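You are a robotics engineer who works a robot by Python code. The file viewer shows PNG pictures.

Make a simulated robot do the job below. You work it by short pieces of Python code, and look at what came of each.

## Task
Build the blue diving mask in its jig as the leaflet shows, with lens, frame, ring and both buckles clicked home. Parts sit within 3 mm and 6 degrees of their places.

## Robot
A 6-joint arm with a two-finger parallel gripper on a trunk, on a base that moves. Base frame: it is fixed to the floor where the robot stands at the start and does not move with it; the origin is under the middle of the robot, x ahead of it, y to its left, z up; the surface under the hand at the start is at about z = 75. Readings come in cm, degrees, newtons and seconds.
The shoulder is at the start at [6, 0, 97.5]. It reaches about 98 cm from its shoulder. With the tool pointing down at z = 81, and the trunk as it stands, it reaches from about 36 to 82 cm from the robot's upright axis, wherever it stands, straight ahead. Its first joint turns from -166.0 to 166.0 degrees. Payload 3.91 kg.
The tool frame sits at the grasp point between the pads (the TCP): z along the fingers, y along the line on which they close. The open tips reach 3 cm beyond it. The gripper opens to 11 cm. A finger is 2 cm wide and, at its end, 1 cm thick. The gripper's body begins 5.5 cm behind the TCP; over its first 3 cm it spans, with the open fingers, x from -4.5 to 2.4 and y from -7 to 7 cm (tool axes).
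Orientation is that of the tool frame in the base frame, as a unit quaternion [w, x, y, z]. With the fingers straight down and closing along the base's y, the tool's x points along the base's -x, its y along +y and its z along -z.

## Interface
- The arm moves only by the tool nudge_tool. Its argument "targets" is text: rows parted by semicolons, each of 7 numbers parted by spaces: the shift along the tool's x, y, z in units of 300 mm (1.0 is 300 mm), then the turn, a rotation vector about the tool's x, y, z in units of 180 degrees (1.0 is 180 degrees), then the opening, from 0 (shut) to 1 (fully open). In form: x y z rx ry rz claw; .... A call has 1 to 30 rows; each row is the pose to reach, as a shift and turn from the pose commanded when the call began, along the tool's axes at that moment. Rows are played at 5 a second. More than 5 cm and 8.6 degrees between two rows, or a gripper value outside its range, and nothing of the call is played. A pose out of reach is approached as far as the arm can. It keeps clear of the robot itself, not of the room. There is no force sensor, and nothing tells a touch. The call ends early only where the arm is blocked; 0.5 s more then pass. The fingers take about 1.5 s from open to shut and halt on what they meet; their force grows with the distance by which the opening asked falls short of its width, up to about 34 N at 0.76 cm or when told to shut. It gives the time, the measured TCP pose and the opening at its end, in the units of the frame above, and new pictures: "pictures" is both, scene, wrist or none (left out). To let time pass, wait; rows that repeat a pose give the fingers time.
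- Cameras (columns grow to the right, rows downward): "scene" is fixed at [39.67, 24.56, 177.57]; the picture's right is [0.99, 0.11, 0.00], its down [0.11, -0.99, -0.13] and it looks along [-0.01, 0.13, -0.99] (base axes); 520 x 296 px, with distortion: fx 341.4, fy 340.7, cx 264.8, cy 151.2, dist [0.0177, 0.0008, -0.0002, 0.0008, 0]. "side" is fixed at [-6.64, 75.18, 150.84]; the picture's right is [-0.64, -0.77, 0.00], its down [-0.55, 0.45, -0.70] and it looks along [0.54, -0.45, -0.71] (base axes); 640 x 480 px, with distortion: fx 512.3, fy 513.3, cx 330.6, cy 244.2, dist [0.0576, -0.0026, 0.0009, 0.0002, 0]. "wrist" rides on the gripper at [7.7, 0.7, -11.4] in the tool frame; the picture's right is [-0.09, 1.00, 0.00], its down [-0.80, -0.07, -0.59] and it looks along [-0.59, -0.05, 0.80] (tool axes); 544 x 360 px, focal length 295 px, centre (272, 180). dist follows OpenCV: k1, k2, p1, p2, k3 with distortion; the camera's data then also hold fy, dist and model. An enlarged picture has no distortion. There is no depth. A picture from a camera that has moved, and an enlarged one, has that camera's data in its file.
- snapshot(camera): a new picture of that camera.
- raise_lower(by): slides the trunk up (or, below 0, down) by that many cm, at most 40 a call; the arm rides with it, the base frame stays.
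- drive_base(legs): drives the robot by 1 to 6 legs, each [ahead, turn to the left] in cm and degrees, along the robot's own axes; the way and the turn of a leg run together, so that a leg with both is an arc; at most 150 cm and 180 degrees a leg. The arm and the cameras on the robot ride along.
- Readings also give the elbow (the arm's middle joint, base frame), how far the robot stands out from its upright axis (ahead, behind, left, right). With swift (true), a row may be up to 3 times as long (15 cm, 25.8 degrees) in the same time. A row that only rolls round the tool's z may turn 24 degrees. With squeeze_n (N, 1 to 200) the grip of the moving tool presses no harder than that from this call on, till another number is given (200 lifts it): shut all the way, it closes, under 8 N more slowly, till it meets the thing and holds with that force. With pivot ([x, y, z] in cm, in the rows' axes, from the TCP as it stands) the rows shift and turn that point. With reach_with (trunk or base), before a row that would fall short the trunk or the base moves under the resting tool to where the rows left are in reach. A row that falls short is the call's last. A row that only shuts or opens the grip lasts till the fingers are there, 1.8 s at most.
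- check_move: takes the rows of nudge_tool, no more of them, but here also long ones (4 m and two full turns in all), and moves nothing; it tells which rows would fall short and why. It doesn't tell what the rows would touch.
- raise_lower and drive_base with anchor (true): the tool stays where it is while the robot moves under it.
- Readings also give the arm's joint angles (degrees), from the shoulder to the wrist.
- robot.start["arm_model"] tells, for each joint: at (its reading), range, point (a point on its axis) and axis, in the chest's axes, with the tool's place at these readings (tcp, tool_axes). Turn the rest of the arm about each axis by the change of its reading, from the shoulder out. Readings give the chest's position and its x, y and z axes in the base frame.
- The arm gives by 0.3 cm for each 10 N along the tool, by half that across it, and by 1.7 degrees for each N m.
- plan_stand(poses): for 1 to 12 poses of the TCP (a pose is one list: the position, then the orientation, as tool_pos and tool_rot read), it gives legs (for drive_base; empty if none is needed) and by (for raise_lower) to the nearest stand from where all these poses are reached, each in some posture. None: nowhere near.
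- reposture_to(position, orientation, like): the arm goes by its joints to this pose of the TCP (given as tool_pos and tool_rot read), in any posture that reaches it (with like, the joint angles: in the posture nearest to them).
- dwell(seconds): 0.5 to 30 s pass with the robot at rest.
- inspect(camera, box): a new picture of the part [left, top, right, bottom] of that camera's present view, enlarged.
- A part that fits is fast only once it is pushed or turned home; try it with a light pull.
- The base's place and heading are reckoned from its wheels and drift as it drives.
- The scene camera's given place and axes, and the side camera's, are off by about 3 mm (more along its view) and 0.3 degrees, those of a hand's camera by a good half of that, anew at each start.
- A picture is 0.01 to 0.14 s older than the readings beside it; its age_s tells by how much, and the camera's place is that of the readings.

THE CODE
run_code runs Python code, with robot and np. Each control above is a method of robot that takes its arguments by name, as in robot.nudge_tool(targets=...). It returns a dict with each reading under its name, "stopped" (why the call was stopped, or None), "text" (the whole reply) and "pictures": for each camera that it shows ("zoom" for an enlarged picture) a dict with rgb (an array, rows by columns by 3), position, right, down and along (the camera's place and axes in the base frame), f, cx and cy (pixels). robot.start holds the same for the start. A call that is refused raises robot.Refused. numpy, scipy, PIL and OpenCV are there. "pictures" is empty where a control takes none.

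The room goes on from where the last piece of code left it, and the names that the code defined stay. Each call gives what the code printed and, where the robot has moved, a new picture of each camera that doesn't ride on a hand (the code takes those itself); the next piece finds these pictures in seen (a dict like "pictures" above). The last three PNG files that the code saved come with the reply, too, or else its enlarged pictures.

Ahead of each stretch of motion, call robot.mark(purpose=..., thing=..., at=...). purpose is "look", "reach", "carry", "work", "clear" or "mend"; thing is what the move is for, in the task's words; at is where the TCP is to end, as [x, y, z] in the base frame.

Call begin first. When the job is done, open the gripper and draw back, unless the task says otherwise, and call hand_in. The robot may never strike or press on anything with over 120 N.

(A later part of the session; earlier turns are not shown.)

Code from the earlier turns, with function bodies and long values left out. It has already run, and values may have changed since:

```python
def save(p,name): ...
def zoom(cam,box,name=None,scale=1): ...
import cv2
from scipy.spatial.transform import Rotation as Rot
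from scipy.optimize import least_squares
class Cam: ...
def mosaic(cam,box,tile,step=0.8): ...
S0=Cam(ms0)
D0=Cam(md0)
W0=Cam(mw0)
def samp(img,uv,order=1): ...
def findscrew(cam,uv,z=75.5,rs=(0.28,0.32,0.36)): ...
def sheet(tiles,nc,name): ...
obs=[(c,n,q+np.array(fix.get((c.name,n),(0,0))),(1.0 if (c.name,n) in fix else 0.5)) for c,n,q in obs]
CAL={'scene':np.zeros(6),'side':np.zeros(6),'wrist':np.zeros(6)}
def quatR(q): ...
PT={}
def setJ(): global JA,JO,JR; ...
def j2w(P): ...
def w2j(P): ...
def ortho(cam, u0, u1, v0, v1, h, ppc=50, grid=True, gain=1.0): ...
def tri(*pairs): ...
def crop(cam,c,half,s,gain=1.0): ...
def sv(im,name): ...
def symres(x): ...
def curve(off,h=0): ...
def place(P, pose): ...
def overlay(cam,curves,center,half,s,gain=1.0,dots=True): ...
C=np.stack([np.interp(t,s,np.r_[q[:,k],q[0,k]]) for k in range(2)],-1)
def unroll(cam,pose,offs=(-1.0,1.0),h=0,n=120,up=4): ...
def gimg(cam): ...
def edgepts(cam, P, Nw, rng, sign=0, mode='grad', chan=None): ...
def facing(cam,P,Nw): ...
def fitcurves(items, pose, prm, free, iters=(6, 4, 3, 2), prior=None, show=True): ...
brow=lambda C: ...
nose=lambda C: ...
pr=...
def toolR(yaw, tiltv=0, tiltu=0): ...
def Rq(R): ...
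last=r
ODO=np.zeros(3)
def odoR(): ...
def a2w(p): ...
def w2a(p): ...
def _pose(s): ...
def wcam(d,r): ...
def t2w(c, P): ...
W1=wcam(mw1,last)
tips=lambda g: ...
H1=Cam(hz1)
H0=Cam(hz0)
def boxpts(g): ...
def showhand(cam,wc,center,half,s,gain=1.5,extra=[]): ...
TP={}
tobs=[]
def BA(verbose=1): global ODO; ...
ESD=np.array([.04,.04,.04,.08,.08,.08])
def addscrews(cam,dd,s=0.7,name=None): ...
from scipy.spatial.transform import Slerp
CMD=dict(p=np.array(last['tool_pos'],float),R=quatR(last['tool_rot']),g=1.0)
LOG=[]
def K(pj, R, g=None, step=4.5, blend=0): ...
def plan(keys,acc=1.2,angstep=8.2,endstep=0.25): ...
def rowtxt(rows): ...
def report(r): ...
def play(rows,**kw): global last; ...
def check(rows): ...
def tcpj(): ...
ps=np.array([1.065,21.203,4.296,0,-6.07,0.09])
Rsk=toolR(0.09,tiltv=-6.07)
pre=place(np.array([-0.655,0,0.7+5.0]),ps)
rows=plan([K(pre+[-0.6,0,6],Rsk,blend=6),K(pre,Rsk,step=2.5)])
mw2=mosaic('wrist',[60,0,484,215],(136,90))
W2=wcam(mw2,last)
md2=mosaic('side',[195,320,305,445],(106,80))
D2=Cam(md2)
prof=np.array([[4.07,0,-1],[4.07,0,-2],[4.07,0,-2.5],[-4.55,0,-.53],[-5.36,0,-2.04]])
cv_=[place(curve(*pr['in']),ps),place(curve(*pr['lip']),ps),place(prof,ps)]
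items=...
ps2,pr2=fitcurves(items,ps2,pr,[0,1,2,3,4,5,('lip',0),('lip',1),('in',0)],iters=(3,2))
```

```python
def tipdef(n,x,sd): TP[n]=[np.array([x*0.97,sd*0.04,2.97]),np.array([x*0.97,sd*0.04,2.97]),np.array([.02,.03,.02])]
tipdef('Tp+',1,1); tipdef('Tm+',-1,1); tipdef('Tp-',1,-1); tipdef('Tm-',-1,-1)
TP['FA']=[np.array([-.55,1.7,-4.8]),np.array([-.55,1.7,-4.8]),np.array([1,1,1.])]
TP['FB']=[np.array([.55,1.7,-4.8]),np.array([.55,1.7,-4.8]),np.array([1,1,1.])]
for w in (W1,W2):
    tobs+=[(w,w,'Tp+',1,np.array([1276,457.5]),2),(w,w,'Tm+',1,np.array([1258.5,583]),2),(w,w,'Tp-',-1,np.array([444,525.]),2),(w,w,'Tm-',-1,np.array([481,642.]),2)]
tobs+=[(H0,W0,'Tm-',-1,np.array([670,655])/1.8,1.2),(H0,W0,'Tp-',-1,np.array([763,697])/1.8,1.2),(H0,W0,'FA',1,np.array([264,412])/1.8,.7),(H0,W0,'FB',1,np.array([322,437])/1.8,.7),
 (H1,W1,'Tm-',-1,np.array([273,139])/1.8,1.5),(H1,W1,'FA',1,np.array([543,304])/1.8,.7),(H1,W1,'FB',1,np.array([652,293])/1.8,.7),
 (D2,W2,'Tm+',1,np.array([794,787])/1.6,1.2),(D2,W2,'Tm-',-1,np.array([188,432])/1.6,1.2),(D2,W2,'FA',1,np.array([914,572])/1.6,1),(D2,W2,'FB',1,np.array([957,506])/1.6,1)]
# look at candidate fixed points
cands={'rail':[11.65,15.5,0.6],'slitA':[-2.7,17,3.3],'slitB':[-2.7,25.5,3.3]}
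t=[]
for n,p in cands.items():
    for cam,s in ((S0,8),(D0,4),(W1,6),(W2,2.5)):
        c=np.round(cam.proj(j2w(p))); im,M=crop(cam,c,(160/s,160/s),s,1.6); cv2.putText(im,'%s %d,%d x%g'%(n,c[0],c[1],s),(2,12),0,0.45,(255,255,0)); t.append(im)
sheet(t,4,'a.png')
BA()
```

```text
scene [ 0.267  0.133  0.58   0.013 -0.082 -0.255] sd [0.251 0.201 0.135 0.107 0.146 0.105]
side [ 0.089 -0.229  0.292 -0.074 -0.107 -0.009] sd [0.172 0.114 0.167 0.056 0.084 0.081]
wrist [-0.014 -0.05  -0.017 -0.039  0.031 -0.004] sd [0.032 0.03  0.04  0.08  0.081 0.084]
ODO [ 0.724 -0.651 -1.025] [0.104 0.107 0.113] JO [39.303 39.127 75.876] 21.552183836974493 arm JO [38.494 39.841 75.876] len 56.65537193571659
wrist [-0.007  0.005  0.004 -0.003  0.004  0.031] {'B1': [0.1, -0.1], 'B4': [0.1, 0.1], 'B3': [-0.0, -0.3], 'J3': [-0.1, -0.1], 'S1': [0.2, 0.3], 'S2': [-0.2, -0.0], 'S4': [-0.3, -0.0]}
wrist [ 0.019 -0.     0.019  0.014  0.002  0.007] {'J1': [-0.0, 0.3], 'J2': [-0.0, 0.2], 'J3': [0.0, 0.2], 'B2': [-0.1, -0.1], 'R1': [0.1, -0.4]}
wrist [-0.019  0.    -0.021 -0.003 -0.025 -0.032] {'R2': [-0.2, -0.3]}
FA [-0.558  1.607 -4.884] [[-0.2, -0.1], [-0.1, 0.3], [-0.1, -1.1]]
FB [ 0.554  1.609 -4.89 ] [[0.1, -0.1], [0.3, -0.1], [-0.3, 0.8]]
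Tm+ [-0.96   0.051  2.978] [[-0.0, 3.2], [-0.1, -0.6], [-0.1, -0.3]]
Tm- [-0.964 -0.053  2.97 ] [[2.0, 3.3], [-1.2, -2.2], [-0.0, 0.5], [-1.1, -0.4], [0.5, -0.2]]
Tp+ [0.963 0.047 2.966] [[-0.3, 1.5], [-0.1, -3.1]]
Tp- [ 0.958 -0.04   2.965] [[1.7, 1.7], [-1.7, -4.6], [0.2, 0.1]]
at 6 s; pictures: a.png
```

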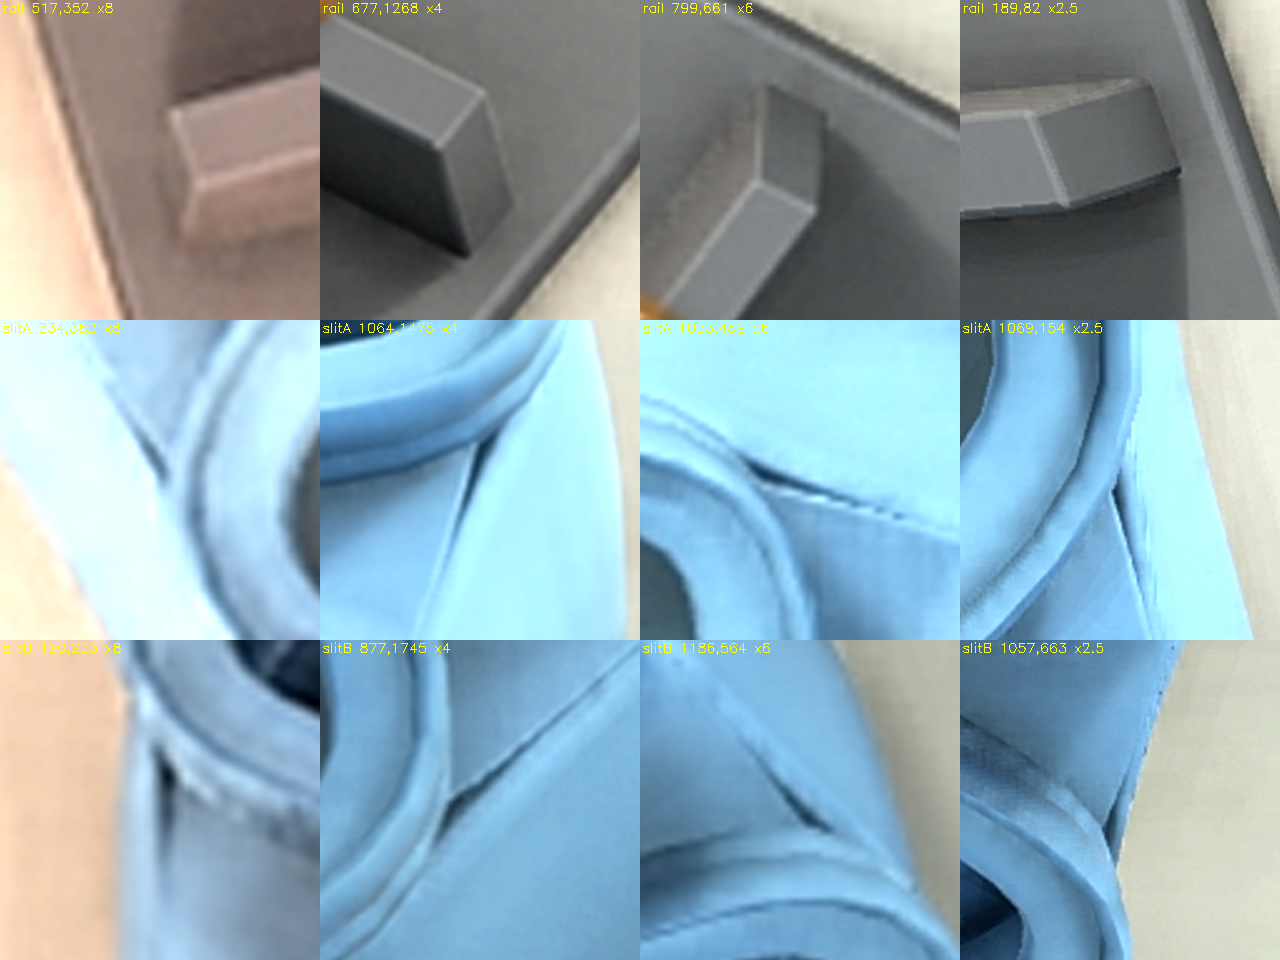

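```python
MOUNT_P=np.mean([(w.p-w.tp)@w.tR for w in (W0,W1,W2)],0)
MOUNT_R=Rot.from_matrix([w.R@w.tR for w in (W0,W1,W2)]).mean().as_matrix()
print(MOUNT_P,MOUNT_R,[np.degrees(Rot.from_matrix(w.R@w.tR@MOUNT_R.T).as_rotvec()) for w in (W0,W1,W2)])
def rigid(w):
    w.tp_read=w.tp.copy(); w.tR_read=w.tR.copy()
    tR_c=w.R.T@MOUNT_R; w.tp_cam=w.p-tR_c@MOUNT_P; w.tR_cam=tR_c
    w.tR=Rot.from_matrix([w.tR,tR_c]).mean().as_matrix(); w.tp=(w.tp+w.tp_cam)/2
    w.p=w.tp+w.tR@MOUNT_P; w.R=MOUNT_R@w.tR.T
for w in (W0,W1,W2): rigid(w)
_wcam=wcam
def wcam(d,r):
    w=_wcam(d,r); rigid(w); w.cmd=(CMD['p'].copy(),CMD['R'].copy()); return w
W2.cmd=(CMD['p'].copy(),CMD['R'].copy())
for n,dd in {'ra':[(S0,(519,345.9)),(D0,(666.75,1264.5)),(W1,(801.2,669.3)),(W2,(167.4,100))],'rb':[(S0,(521.9,355.2)),(D0,(677.75,1251.25)),(W1,(792.7,664.5)),(W2,(153,63.2))]}.items():
    PT[n]=j2w(tri(*dd)[0])
    for c_,uv in dd: obs.append((c_,n,np.array(uv,float),0.8))
BA()
C0=C.copy(); len0=57.056
def rescale():
    global C
    k=np.linalg.norm(PT['R2']-PT['R3'])/len0; C=C0*k; return k
k=rescale(); print(k)
items=[(D0,'lip',lambda C,f:(f<-0.15)&~nose(C)&(C[:,0]>-2.5),dict(chan=(1,0,-1),sc=1.5)),
       (S0,'lip',lambda C,f:(C[:,1]>5),dict(chan=(1,0,-1))),
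       (D0,'in',lambda C,f:(f>0.25),dict(sign=1,sc=1.5)),
       (S0,'in',lambda C,f:(f>0.0),dict(sign=1)),
       (W2,'lip',lambda C,f:((C[:,1]>3)&(C[:,0]>-3)&~nose(C)),dict(chan=(1,0,-1),sc=2)),
       (W2,'in',lambda C,f:(f>0.15),dict(sign=1,sc=2))]
ps[:3]*=k
ps,pr=fitcurves(items,ps,pr,[0,1,2,3,4,5,('lip',0),('lip',1),('in',0)],iters=(4,3,2))
fitcurves(items[4:],ps,pr,[0,1,2,5],iters=(4,3,2))
fitcurves(items[:4],ps,pr,[0,1,2,5],iters=(4,3,2))
def toolpose(w):
    o=t2w(w,np.zeros(3)); R=(t2w(w,np.eye(3))-o).T
    return w2j(o),R
def cmpv(w):
    p,R=toolpose(w)
    f=lambda pp,RR:(np.round(w2j(a2w(pp))-p,3),np.round(np.degrees(Rot.from_matrix(odoR()@RR@R.T).as_rotvec())@JR,2))
    print('vis',p,'read',*f(w.tp_read,w.tR_read),'cam',*f(w.tp_cam,w.tR_cam),'cmd',*f(*w.cmd))
cmpv(W2)
# nose pocket ridge: silhouette in W2 against mid plane / tangent planes
def toskirt(P): return (P-ps[:3])@Rot.from_euler('xyz',ps[3:],degrees=True).as_matrix()
for uv in [(785,484),(850,522),(950,570),(1010,592),(1050,593),(1090,570)]:
    o=toskirt(w2j(W2.pose()[0])); d=toskirt(w2j(W2.pose()[0]+W2.ray(np.array(uv,float))))-o
    print(uv,[ (o+d*(v-o[1])/d[1]).round(2).tolist() for v in (0,0.5,1.0)])
```

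```text
[  7.747   0.539 -11.482] [[-0.087  0.996 -0.   ]
 [-0.801 -0.071 -0.594]
 [-0.592 -0.052  0.804]] [array([ 0.14 , -0.019, -0.145]), array([-0.104, -0.032, -0.009]), array([-0.036,  0.051,  0.154])]
scene [ 0.203  0.046  0.533  0.025 -0.083 -0.22 ] sd [0.242 0.198 0.131 0.105 0.141 0.103]
side [ 0.156 -0.193  0.184 -0.055 -0.064  0.015] sd [0.171 0.111 0.163 0.054 0.083 0.078]
wrist [ 0.004 -0.044 -0.054 -0.053  0.025 -0.014] sd [0.031 0.027 0.038 0.073 0.078 0.081]
ODO [ 0.667 -0.591 -0.967] [0.103 0.105 0.108] JO [39.231 39.188 75.866] 21.58639549594986 arm JO [38.484 39.839 75.866] len 56.68548507941157
wrist [-0.004  0.004  0.001  0.005 -0.029  0.015] {'B1': [0.1, -0.1], 'B4': [0.1, 0.1], 'B3': [0.0, -0.3], 'J3': [-0.1, -0.1], 'S1': [0.2, 0.3], 'S2': [-0.2, -0.0], 'S4': [-0.1, 0.0]}
wrist [ 0.02  -0.003  0.011 -0.029  0.029 -0.017] {'J1': [0.1, 0.1], 'J2': [0.1, 0.1], 'J3': [0.1, 0.2], 'B2': [-0.1, -0.2], 'R1': [0.1, -0.5], 'ra': [0.4, 0.3], 'rb': [-0.9, 0.0]}
wrist [-0.019  0.003 -0.011  0.009 -0.021 -0.008] {'R2': [-0.1, 0.1], 'ra': [-0.1, -0.3], 'rb': [0.1, 0.2]}
FA [-0.554  1.596 -4.872] [[-0.1, -0.1], [-0.1, 0.3], [-0.0, -1.0]]
FB [ 0.559  1.599 -4.879] [[0.1, -0.0], [0.3, -0.1], [-0.3, 0.8]]
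Tm+ [-0.962  0.051  2.978] [[-0.1, 0.9], [-0.1, 0.9], [0.0, -0.4]]
Tm- [-0.961 -0.056  2.973] [[0.4, 0.8], [0.4, 0.8], [-0.2, 0.4], [-0.2, -0.3], [0.3, -0.1]]
Tp+ [0.959 0.048 2.964] [[-0.3, -0.8], [-0.3, -0.8]]
Tp- [ 0.96  -0.041  2.964] [[-0.1, -0.9], [-0.1, -0.9], [-0.3, -0.0]]
0.9935061181893503
pose [ 1.048 21.081  4.345  0.176 -5.824 -0.004] {'lip': [0.277, 0.175], 'in': [-0.404, 0.0]} n [102, 50, 73, 118, 54, 31] med 0.26 sd [0.007 0.005 0.026 0.08  0.2   0.06  0.011 0.035 0.009]
pose [ 1.046 21.09   4.343  0.176 -5.824 -0.203] {'lip': [0.277, 0.175], 'in': [-0.404, 0.0]} n [54, 31] med 0.12 sd [0.011 0.01  0.012 0.127]
pose [ 1.05  21.074  4.327  0.176 -5.824  0.081] {'lip': [0.277, 0.175], 'in': [-0.404, 0.0]} n [102, 50, 73, 119] med 0.26 sd [0.005 0.004 0.008 0.059]
vis [-0.072 21.147  9.671] read [ 0.037 -0.026  0.003] [ 0.03  0.09 -0.04] cam [-0.003  0.005  0.019] [-0.03 -0.04  0.05] cmd [-0.089  0.029 -0.091] [0.15 0.03 0.1 ]
(785, 484) [[0.56, 0.0, 0.1], [0.67, 0.5, -0.99], [0.78, 1.0, -2.09]]
(850, 522) [[-0.45, 0.0, 1.56], [-0.41, 0.5, 0.56], [-0.36, 1.0, -0.44]]
(950, 570) [[-1.78, 0.0, 3.18], [-1.83, 0.5, 2.29], [-1.87, 1.0, 1.39]]
(1010, 592) [[-2.5, 0.0, 3.87], [-2.59, 0.5, 3.01], [-2.68, 1.0, 2.16]]
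(1050, 593) [[-3.0, 0.0, 3.96], [-3.11, 0.5, 3.12], [-3.23, 1.0, 2.27]]
(1090, 570) [[-3.58, 0.0, 3.45], [-3.73, 0.5, 2.57], [-3.89, 1.0, 1.69]]
at 6 s; pictures: none, as the robot has not moved
```

```python
def anchor(w):
    p,R=toolpose(w); CMD['p']=w2a(j2w(p)); CMD['R']=odoR().T@R
anchor(W2)
Rsk=toolR(0.0,tiltv=-5.82,tiltu=0.0)
gp=place(np.array([-0.65,0,0.6]),ps)
rows=plan([K(gp,Rsk,step=1.6)])
rows+=[(rows[-1][0],rows[-1][1],0.0)]
r=play(rows,squeeze_n=12)
mw3=mosaic('wrist',[60,0,484,215],(136,90)); save(mw3,'a.png'); W3=wcam(mw3,last)
z=zoom('side',[195,335,305,445],'b.png',1.6)
```

```text
t 9.1 stopped None grip 9.34 TCP jig [ 0.187 21.266  4.724] meas-cmd (jig axes) [-0.153  0.187 -0.152] rot [0.347 0.135 0.084] J [-10.0, 36.0, 0.0, 105.4, -7.1, 34.8, -36.5] trunk [-40.0, 21.0]
at 9 s; pictures: scene, side, a.png, b.png
```

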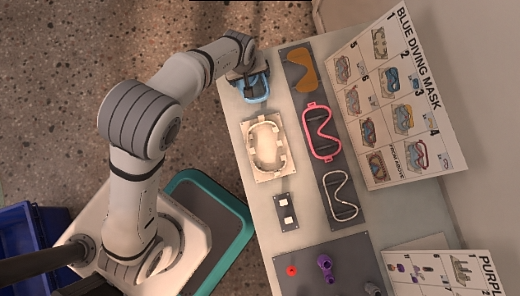

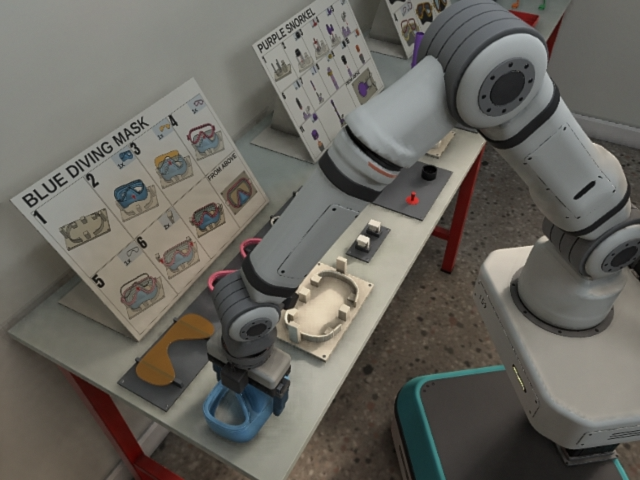

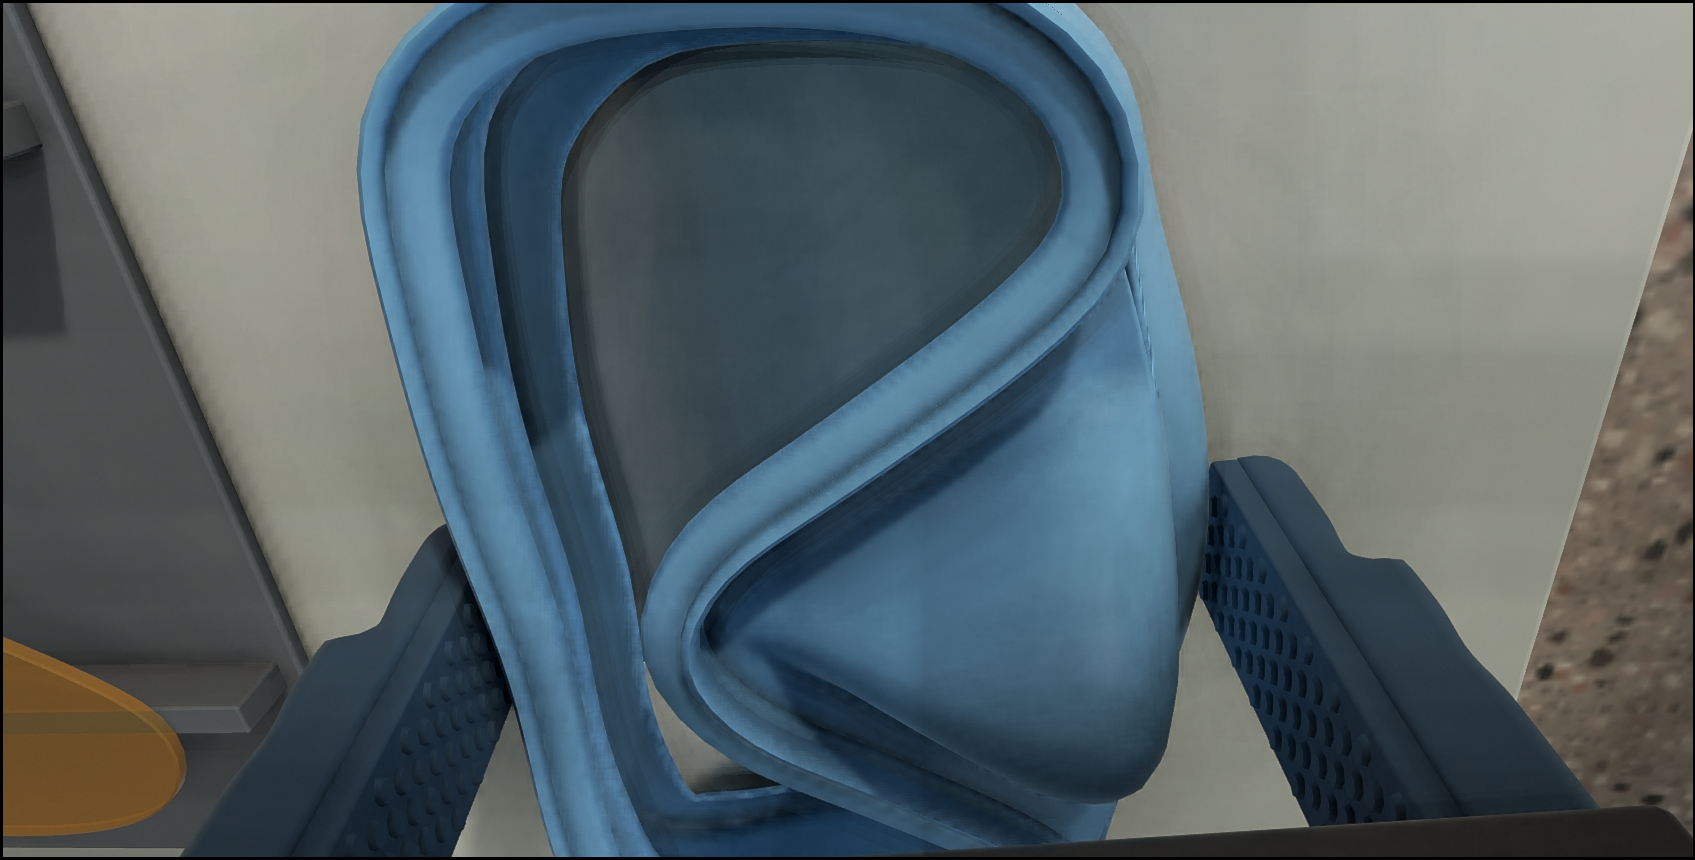

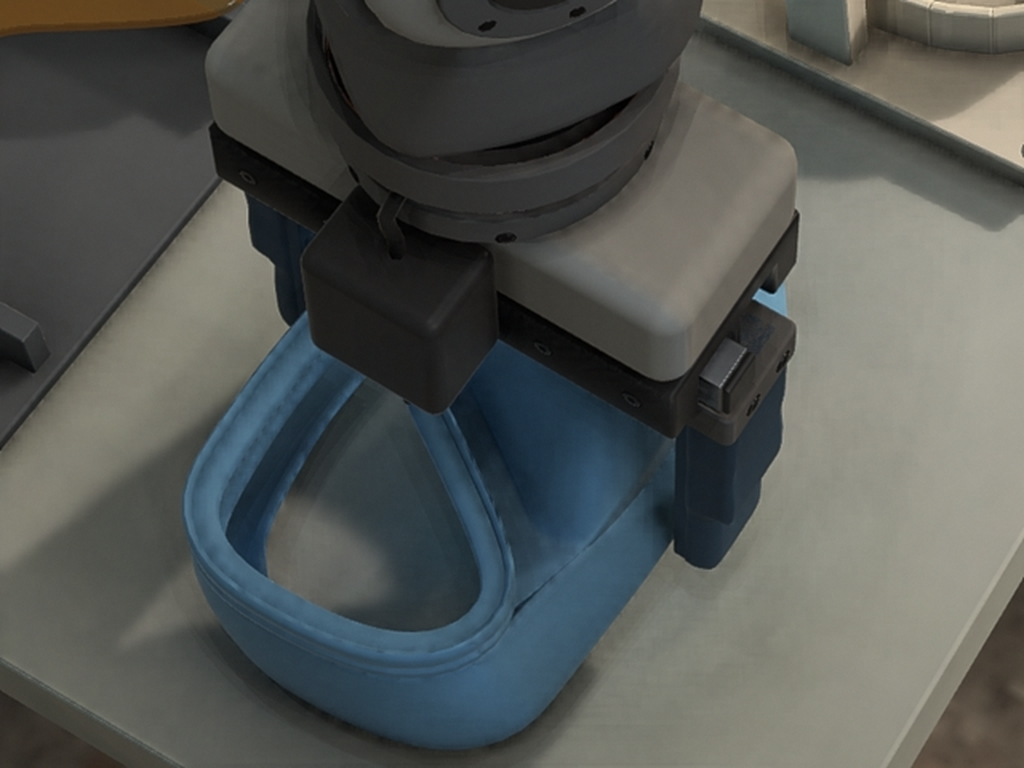

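```python
def inhand(w,pose):
    p,R=toolpose(w); Rt=JR.T@R; Ro=Rot.from_euler('xyz',pose[3:6],degrees=True).as_matrix()
    return (np.array(pose[:3])-p)@Rt, Rt.T@Ro
def tool_for(ih,pose): # TCP (jig) and world R that put the held part at pose
    Ro=Rot.from_euler('xyz',pose[3:6],degrees=True).as_matrix(); Rt=Ro@ih[1].T
    return np.array(pose[:3],float)-Rt@ih[0], JR@Rt
def part_from(w,ih):
    p,R=toolpose(w); Rt=JR.T@R
    return np.r_[p+Rt@ih[0],Rot.from_matrix(Rt@ih[1]).as_euler('xyz',degrees=True)]
its=lambda w:[(w,'lip',lambda C,f:((C[:,0]>1)&~nose(C)),dict(chan=(1,0,-1),sc=2.5,th=8)),(w,'in',lambda C,f:(f>0.1),dict(sign=1,sc=2.5))]
p3,_=fitcurves(its(W3),ps,pr,[0,1,2,5],iters=(10,6,4,3,2))
p3,_=fitcurves(its(W3),p3,pr,[0,1,2,3,4,5],iters=(3,2))
cmpv(W3)
ih=inhand(W3,p3); print(ih[0], tool_for(ih,[0,0,4.95,0,0,0])[0])
cv_=[place(curve(*pr['in']),p3),place(curve(*pr['lip']),p3)]
sv(overlay(W3,cv_,(830,430),(480,430),1.2,1.3),'a.png')
Z=Cam(dict(z,name='side'))
sv(showhand(Z,W3,(320,240),(320,240),1.8,extra=[place(curve(*pr['lip']),ps)]),'b.png')
def sil(w,pose,uvs):
    f=lambda P:(P-pose[:3])@Rot.from_euler('xyz',pose[3:],degrees=True).as_matrix()
    for uv in uvs:
        o=f(w2j(w.pose()[0])); d=f(w2j(w.pose()[0]+w.ray(np.array(uv,float))))-o
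        print(uv,[(o+d*(v-o[1])/d[1]).round(2).tolist() for v in (0,0.5,1.0)])
sil(W3,p3,[(760,650),(800,665),(850,690),(950,745),(1050,795),(1100,803),(1150,780)])
```

```text
pose [ 0.977 21.139  4.224  0.176 -5.824  0.365] {'lip': [0.277, 0.175], 'in': [-0.404, 0.0]} n [54, 35] med 0.29 sd [0.018 0.008 0.028 0.113]
pose [ 1.014 21.118  4.248 -0.688 -3.535  0.067] {'lip': [0.277, 0.175], 'in': [-0.404, 0.0]} n [57, 46] med 0.16 sd [0.01  0.004 0.018 0.319 0.228 0.17 ]
vis [ 0.259 21.146  4.741] read [-0.072  0.12  -0.018] [ 0.03 -0.03  0.01] cam [ 0.072 -0.12   0.018] [-0.03  0.03 -0.01] cmd [ 0.081 -0.067  0.135] [-0.32 -0.16 -0.08]
[ 0.032 -0.702  0.565] [-0.723  0.023  5.489]
(760, 650) [[0.52, 0.0, -0.08], [0.66, 0.5, -0.83], [0.8, 1.0, -1.58]]
(800, 665) [[-0.0, 0.0, 0.29], [0.11, 0.5, -0.44], [0.21, 1.0, -1.16]]
(850, 690) [[-0.62, 0.0, 0.85], [-0.55, 0.5, 0.16], [-0.49, 1.0, -0.53]]
(950, 745) [[-1.74, 0.0, 1.95], [-1.74, 0.5, 1.33], [-1.74, 1.0, 0.71]]
(1050, 795) [[-2.72, 0.0, 2.83], [-2.78, 0.5, 2.26], [-2.84, 1.0, 1.69]]
(1100, 803) [[-3.2, 0.0, 2.98], [-3.29, 0.5, 2.42], [-3.38, 1.0, 1.87]]
(1150, 780) [[-3.74, -0.0, 2.66], [-3.86, 0.5, 2.09], [-3.99, 1.0, 1.51]]
at 9 s; pictures: a.png, b.png
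```

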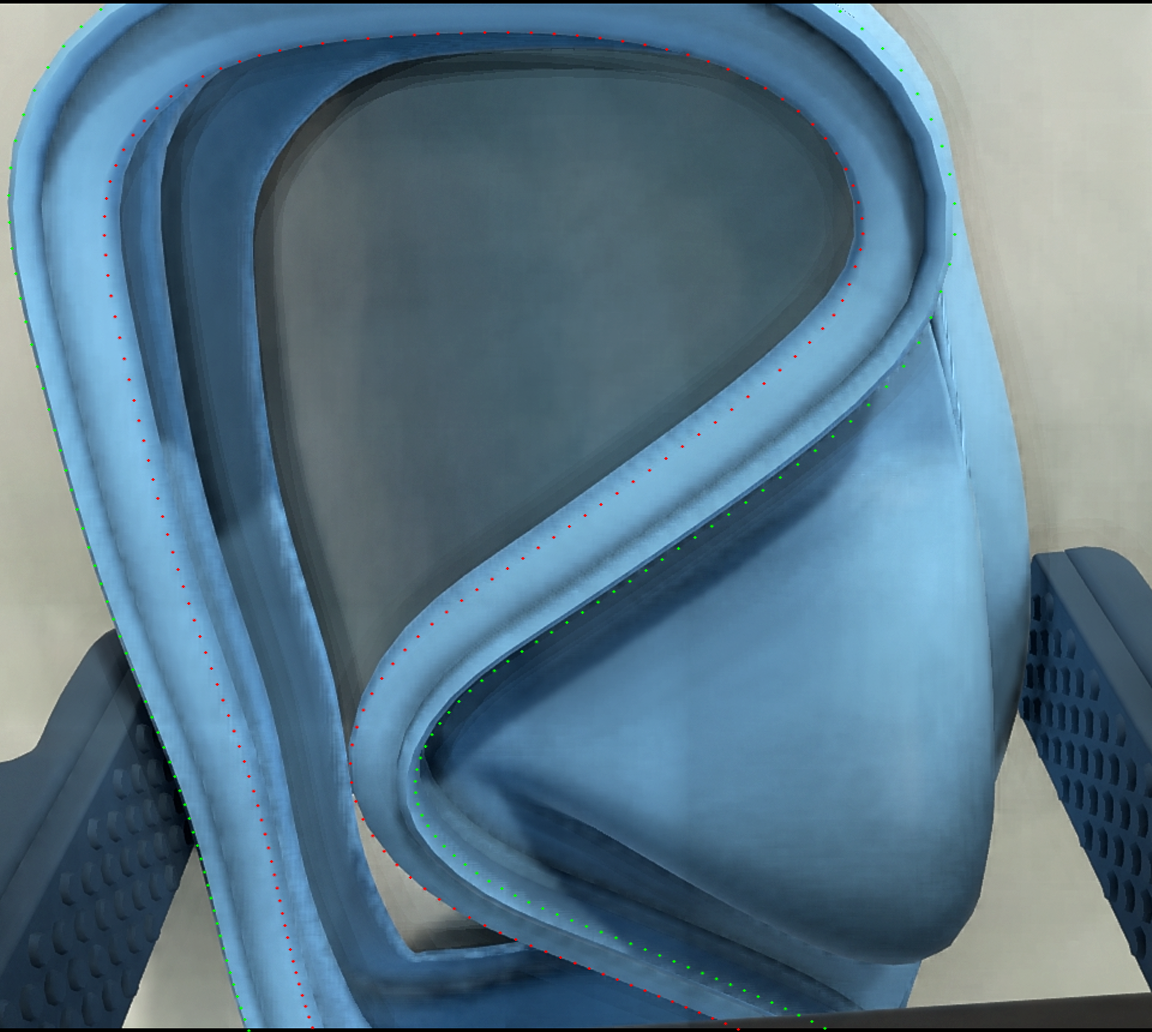

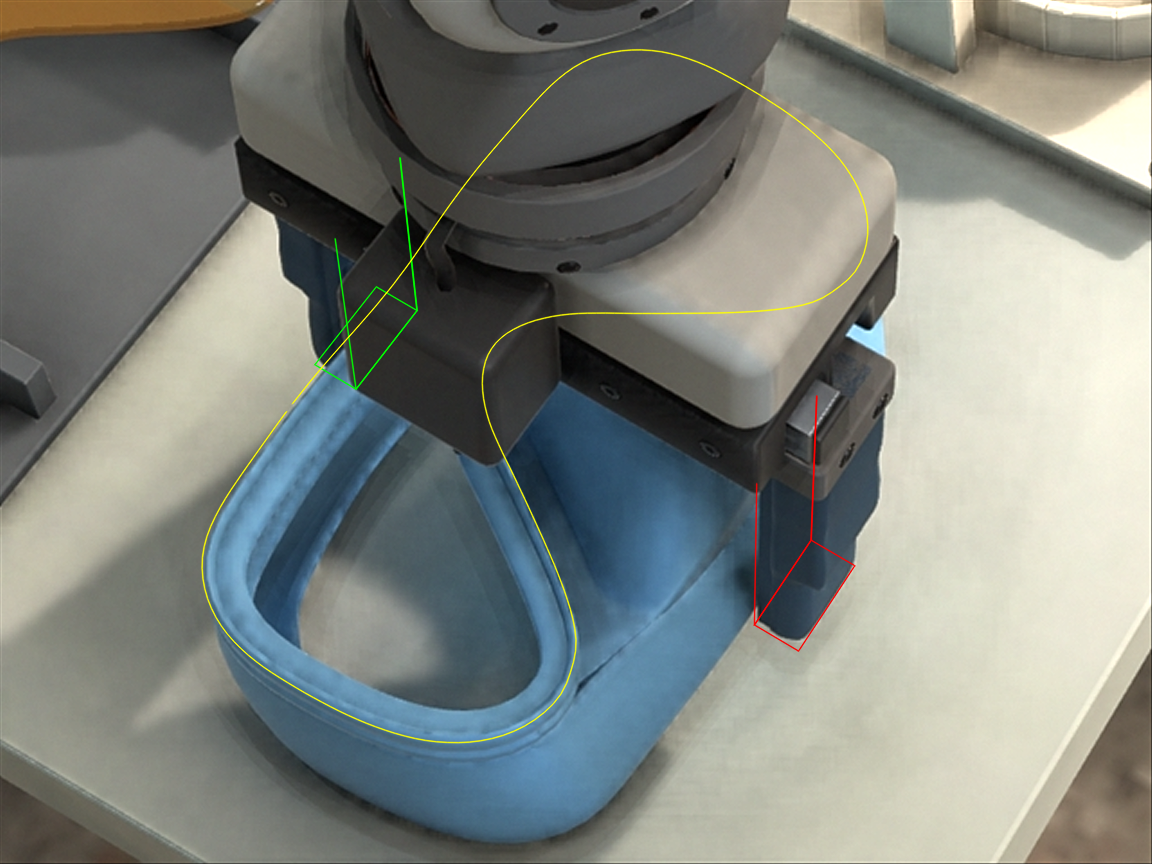

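```python
p3b=p3.copy(); p3b[3]=0.0; p3b[4]=-4.2
ih=inhand(W3,p3b)
def keyfor(pose,**kw):
    p,R=tool_for(ih,pose); return K(p,R,**kw)
rows=plan([keyfor([1.0,21.1,12.5,0,-3,0],step=3,blend=4),keyfor([0,0,12.3,0,0,0],blend=3),keyfor([0,0,7.3,0,0,0],step=2)])
check(rows)
robot.mark(purpose='carry',thing='blue mask skirt',at=[float(a) for a in keyfor([0,0,5.0,0,0,0])['p']])
r=play(rows)
def look(box=[60,0,484,215],sbox=[255,245,385,370]):
    w=wcam(mosaic('wrist',box,(136,90)),last); d=Cam(mosaic('side',sbox,(106,80)))
    return w,d
W4,D4=look([0,0,544,215]); sv(W4.rgb[::1,::1][:,100:2076],'a.png'); sv(cv2.resize(D4.rgb,None,fx=1.5,fy=1.5,interpolation=cv2.INTER_CUBIC),'b.png')
print({n:W4.proj(PT[n]) for n in PT if n[0]=='J'})
```

```text
12 rows; every row is in reach
t 11.9 stopped None grip 9.33 TCP jig [-0.72   0.127  7.744] meas-cmd (jig axes) [-0.003  0.098 -0.104] rot [0.218 0.038 0.312] J [11.3, 20.3, 0.0, 128.3, -0.3, 29.9, -63.3] trunk [-40.0, 21.0]
{'J1': array([1363.577,  793.429]), 'J2': array([844.716, 817.94 ]), 'J3': array([ 557.231, -218.238]), 'J4': array([1446.196, -317.074])}
at 12 s; pictures: scene, side, a.png, b.png
```

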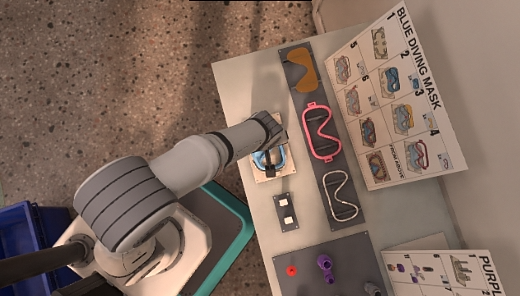

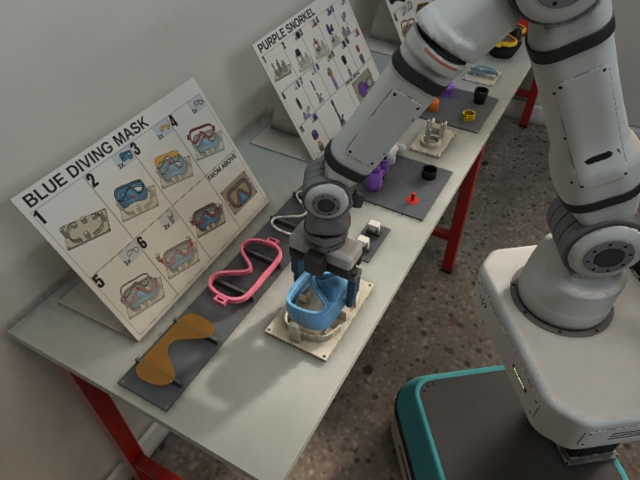

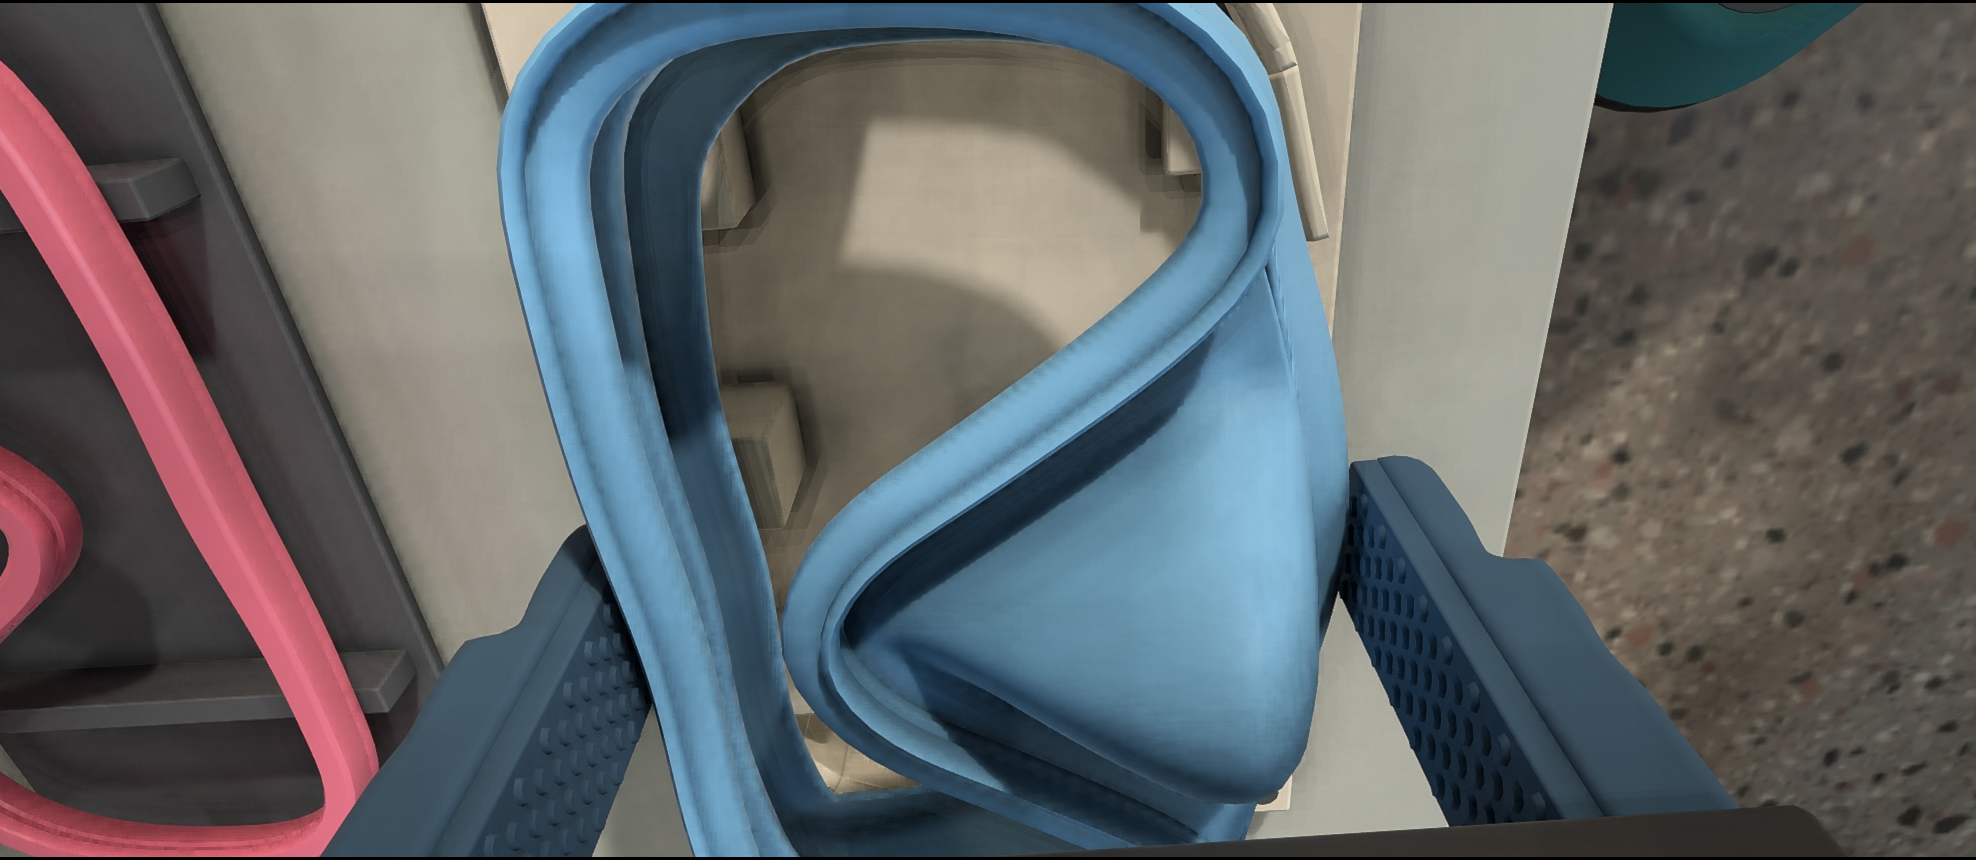

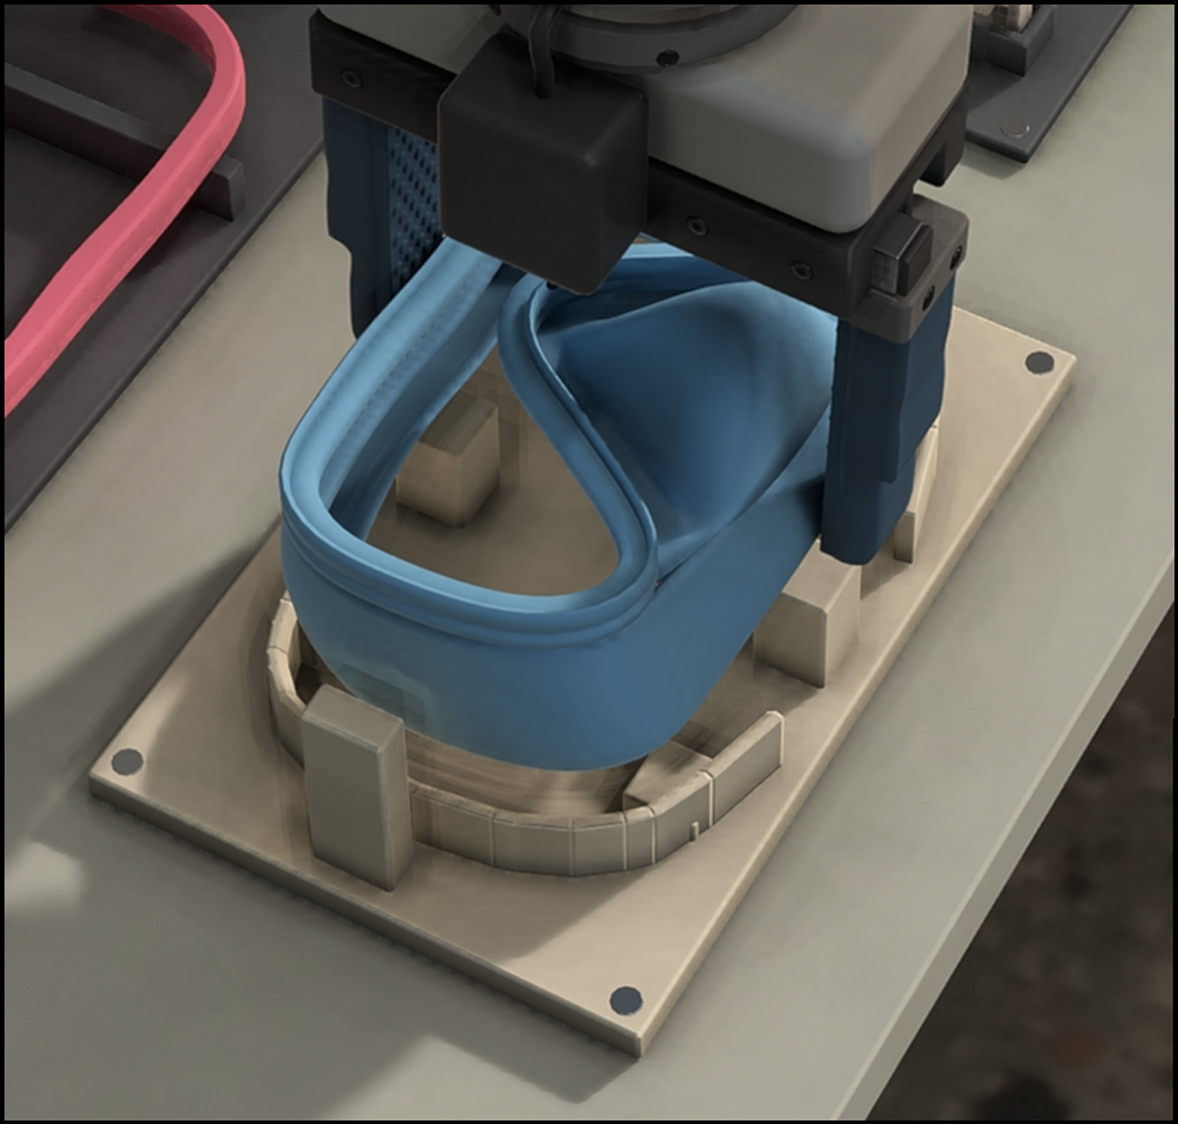

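```python
S4=Cam(mosaic('scene',[225,120,311,190],(86,49)))
for n,y in (('BS1',-5.6),('BS3',2.9),('BS4',5.6)): TP[n]=[np.array([-2.3,y,-6.5]),np.array([-2.3,y,-6.5]),np.array([1,1,1.])]
for n,uv in (('BS1',(134,215)),('BS3',(559,459)),('BS4',(686,532))): tobs.append((D2,W2,n,0,np.array(uv)/1.6,0.7))
for n,uv in (('BS1',(350,78)),('BS3',(698,226)),('BS4',(801,270))): tobs.append((D4,W4,n,0,np.array(uv)/1.5,0.7))
tobs+=[(D4,W4,'Tm+',1,np.array([822,549])/1.5,1.2),(D4,W4,'FA',1,np.array([929,297])/1.5,1),(D4,W4,'FB',1,np.array([957,254])/1.5,1)]
p4=part_from(W4,ih); print(p4)
t=[]
CC={}
for n,p in {'r2':[11.6,4.55,0.6],'r3':[11.6,-4.55,0.6]}.items():
    for cam,s in ((S0,8),(D0,5),(W1,6),(W4,2.5)):
        c=np.round(cam.proj(j2w(p))); im,M=crop(cam,c,(160/s,160/s),s,1.8); cv2.putText(im,'%s %d,%d x%g'%(n,c[0],c[1],s),(2,12),0,0.45,(255,255,0)); t.append(im); CC[len(t)-1]=(cam,c,s)
sheet(t,4,'a.png')
cv_=[place(curve(*pr['in']),p4),place(curve(*pr['lip']),p4)]
sv(overlay(S4,cv_,S4.proj(j2w([0,-2,5])),(150,130),3.5),'b.png')
sv(overlay(D4,cv_,D4.proj(j2w([0,2,5])),(260,260),2,1.2),'c.png')
```

```text
[-0.08   0.102  7.161  0.223  0.008  0.276]
at 12 s; pictures: a.png, b.png, c.png
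```

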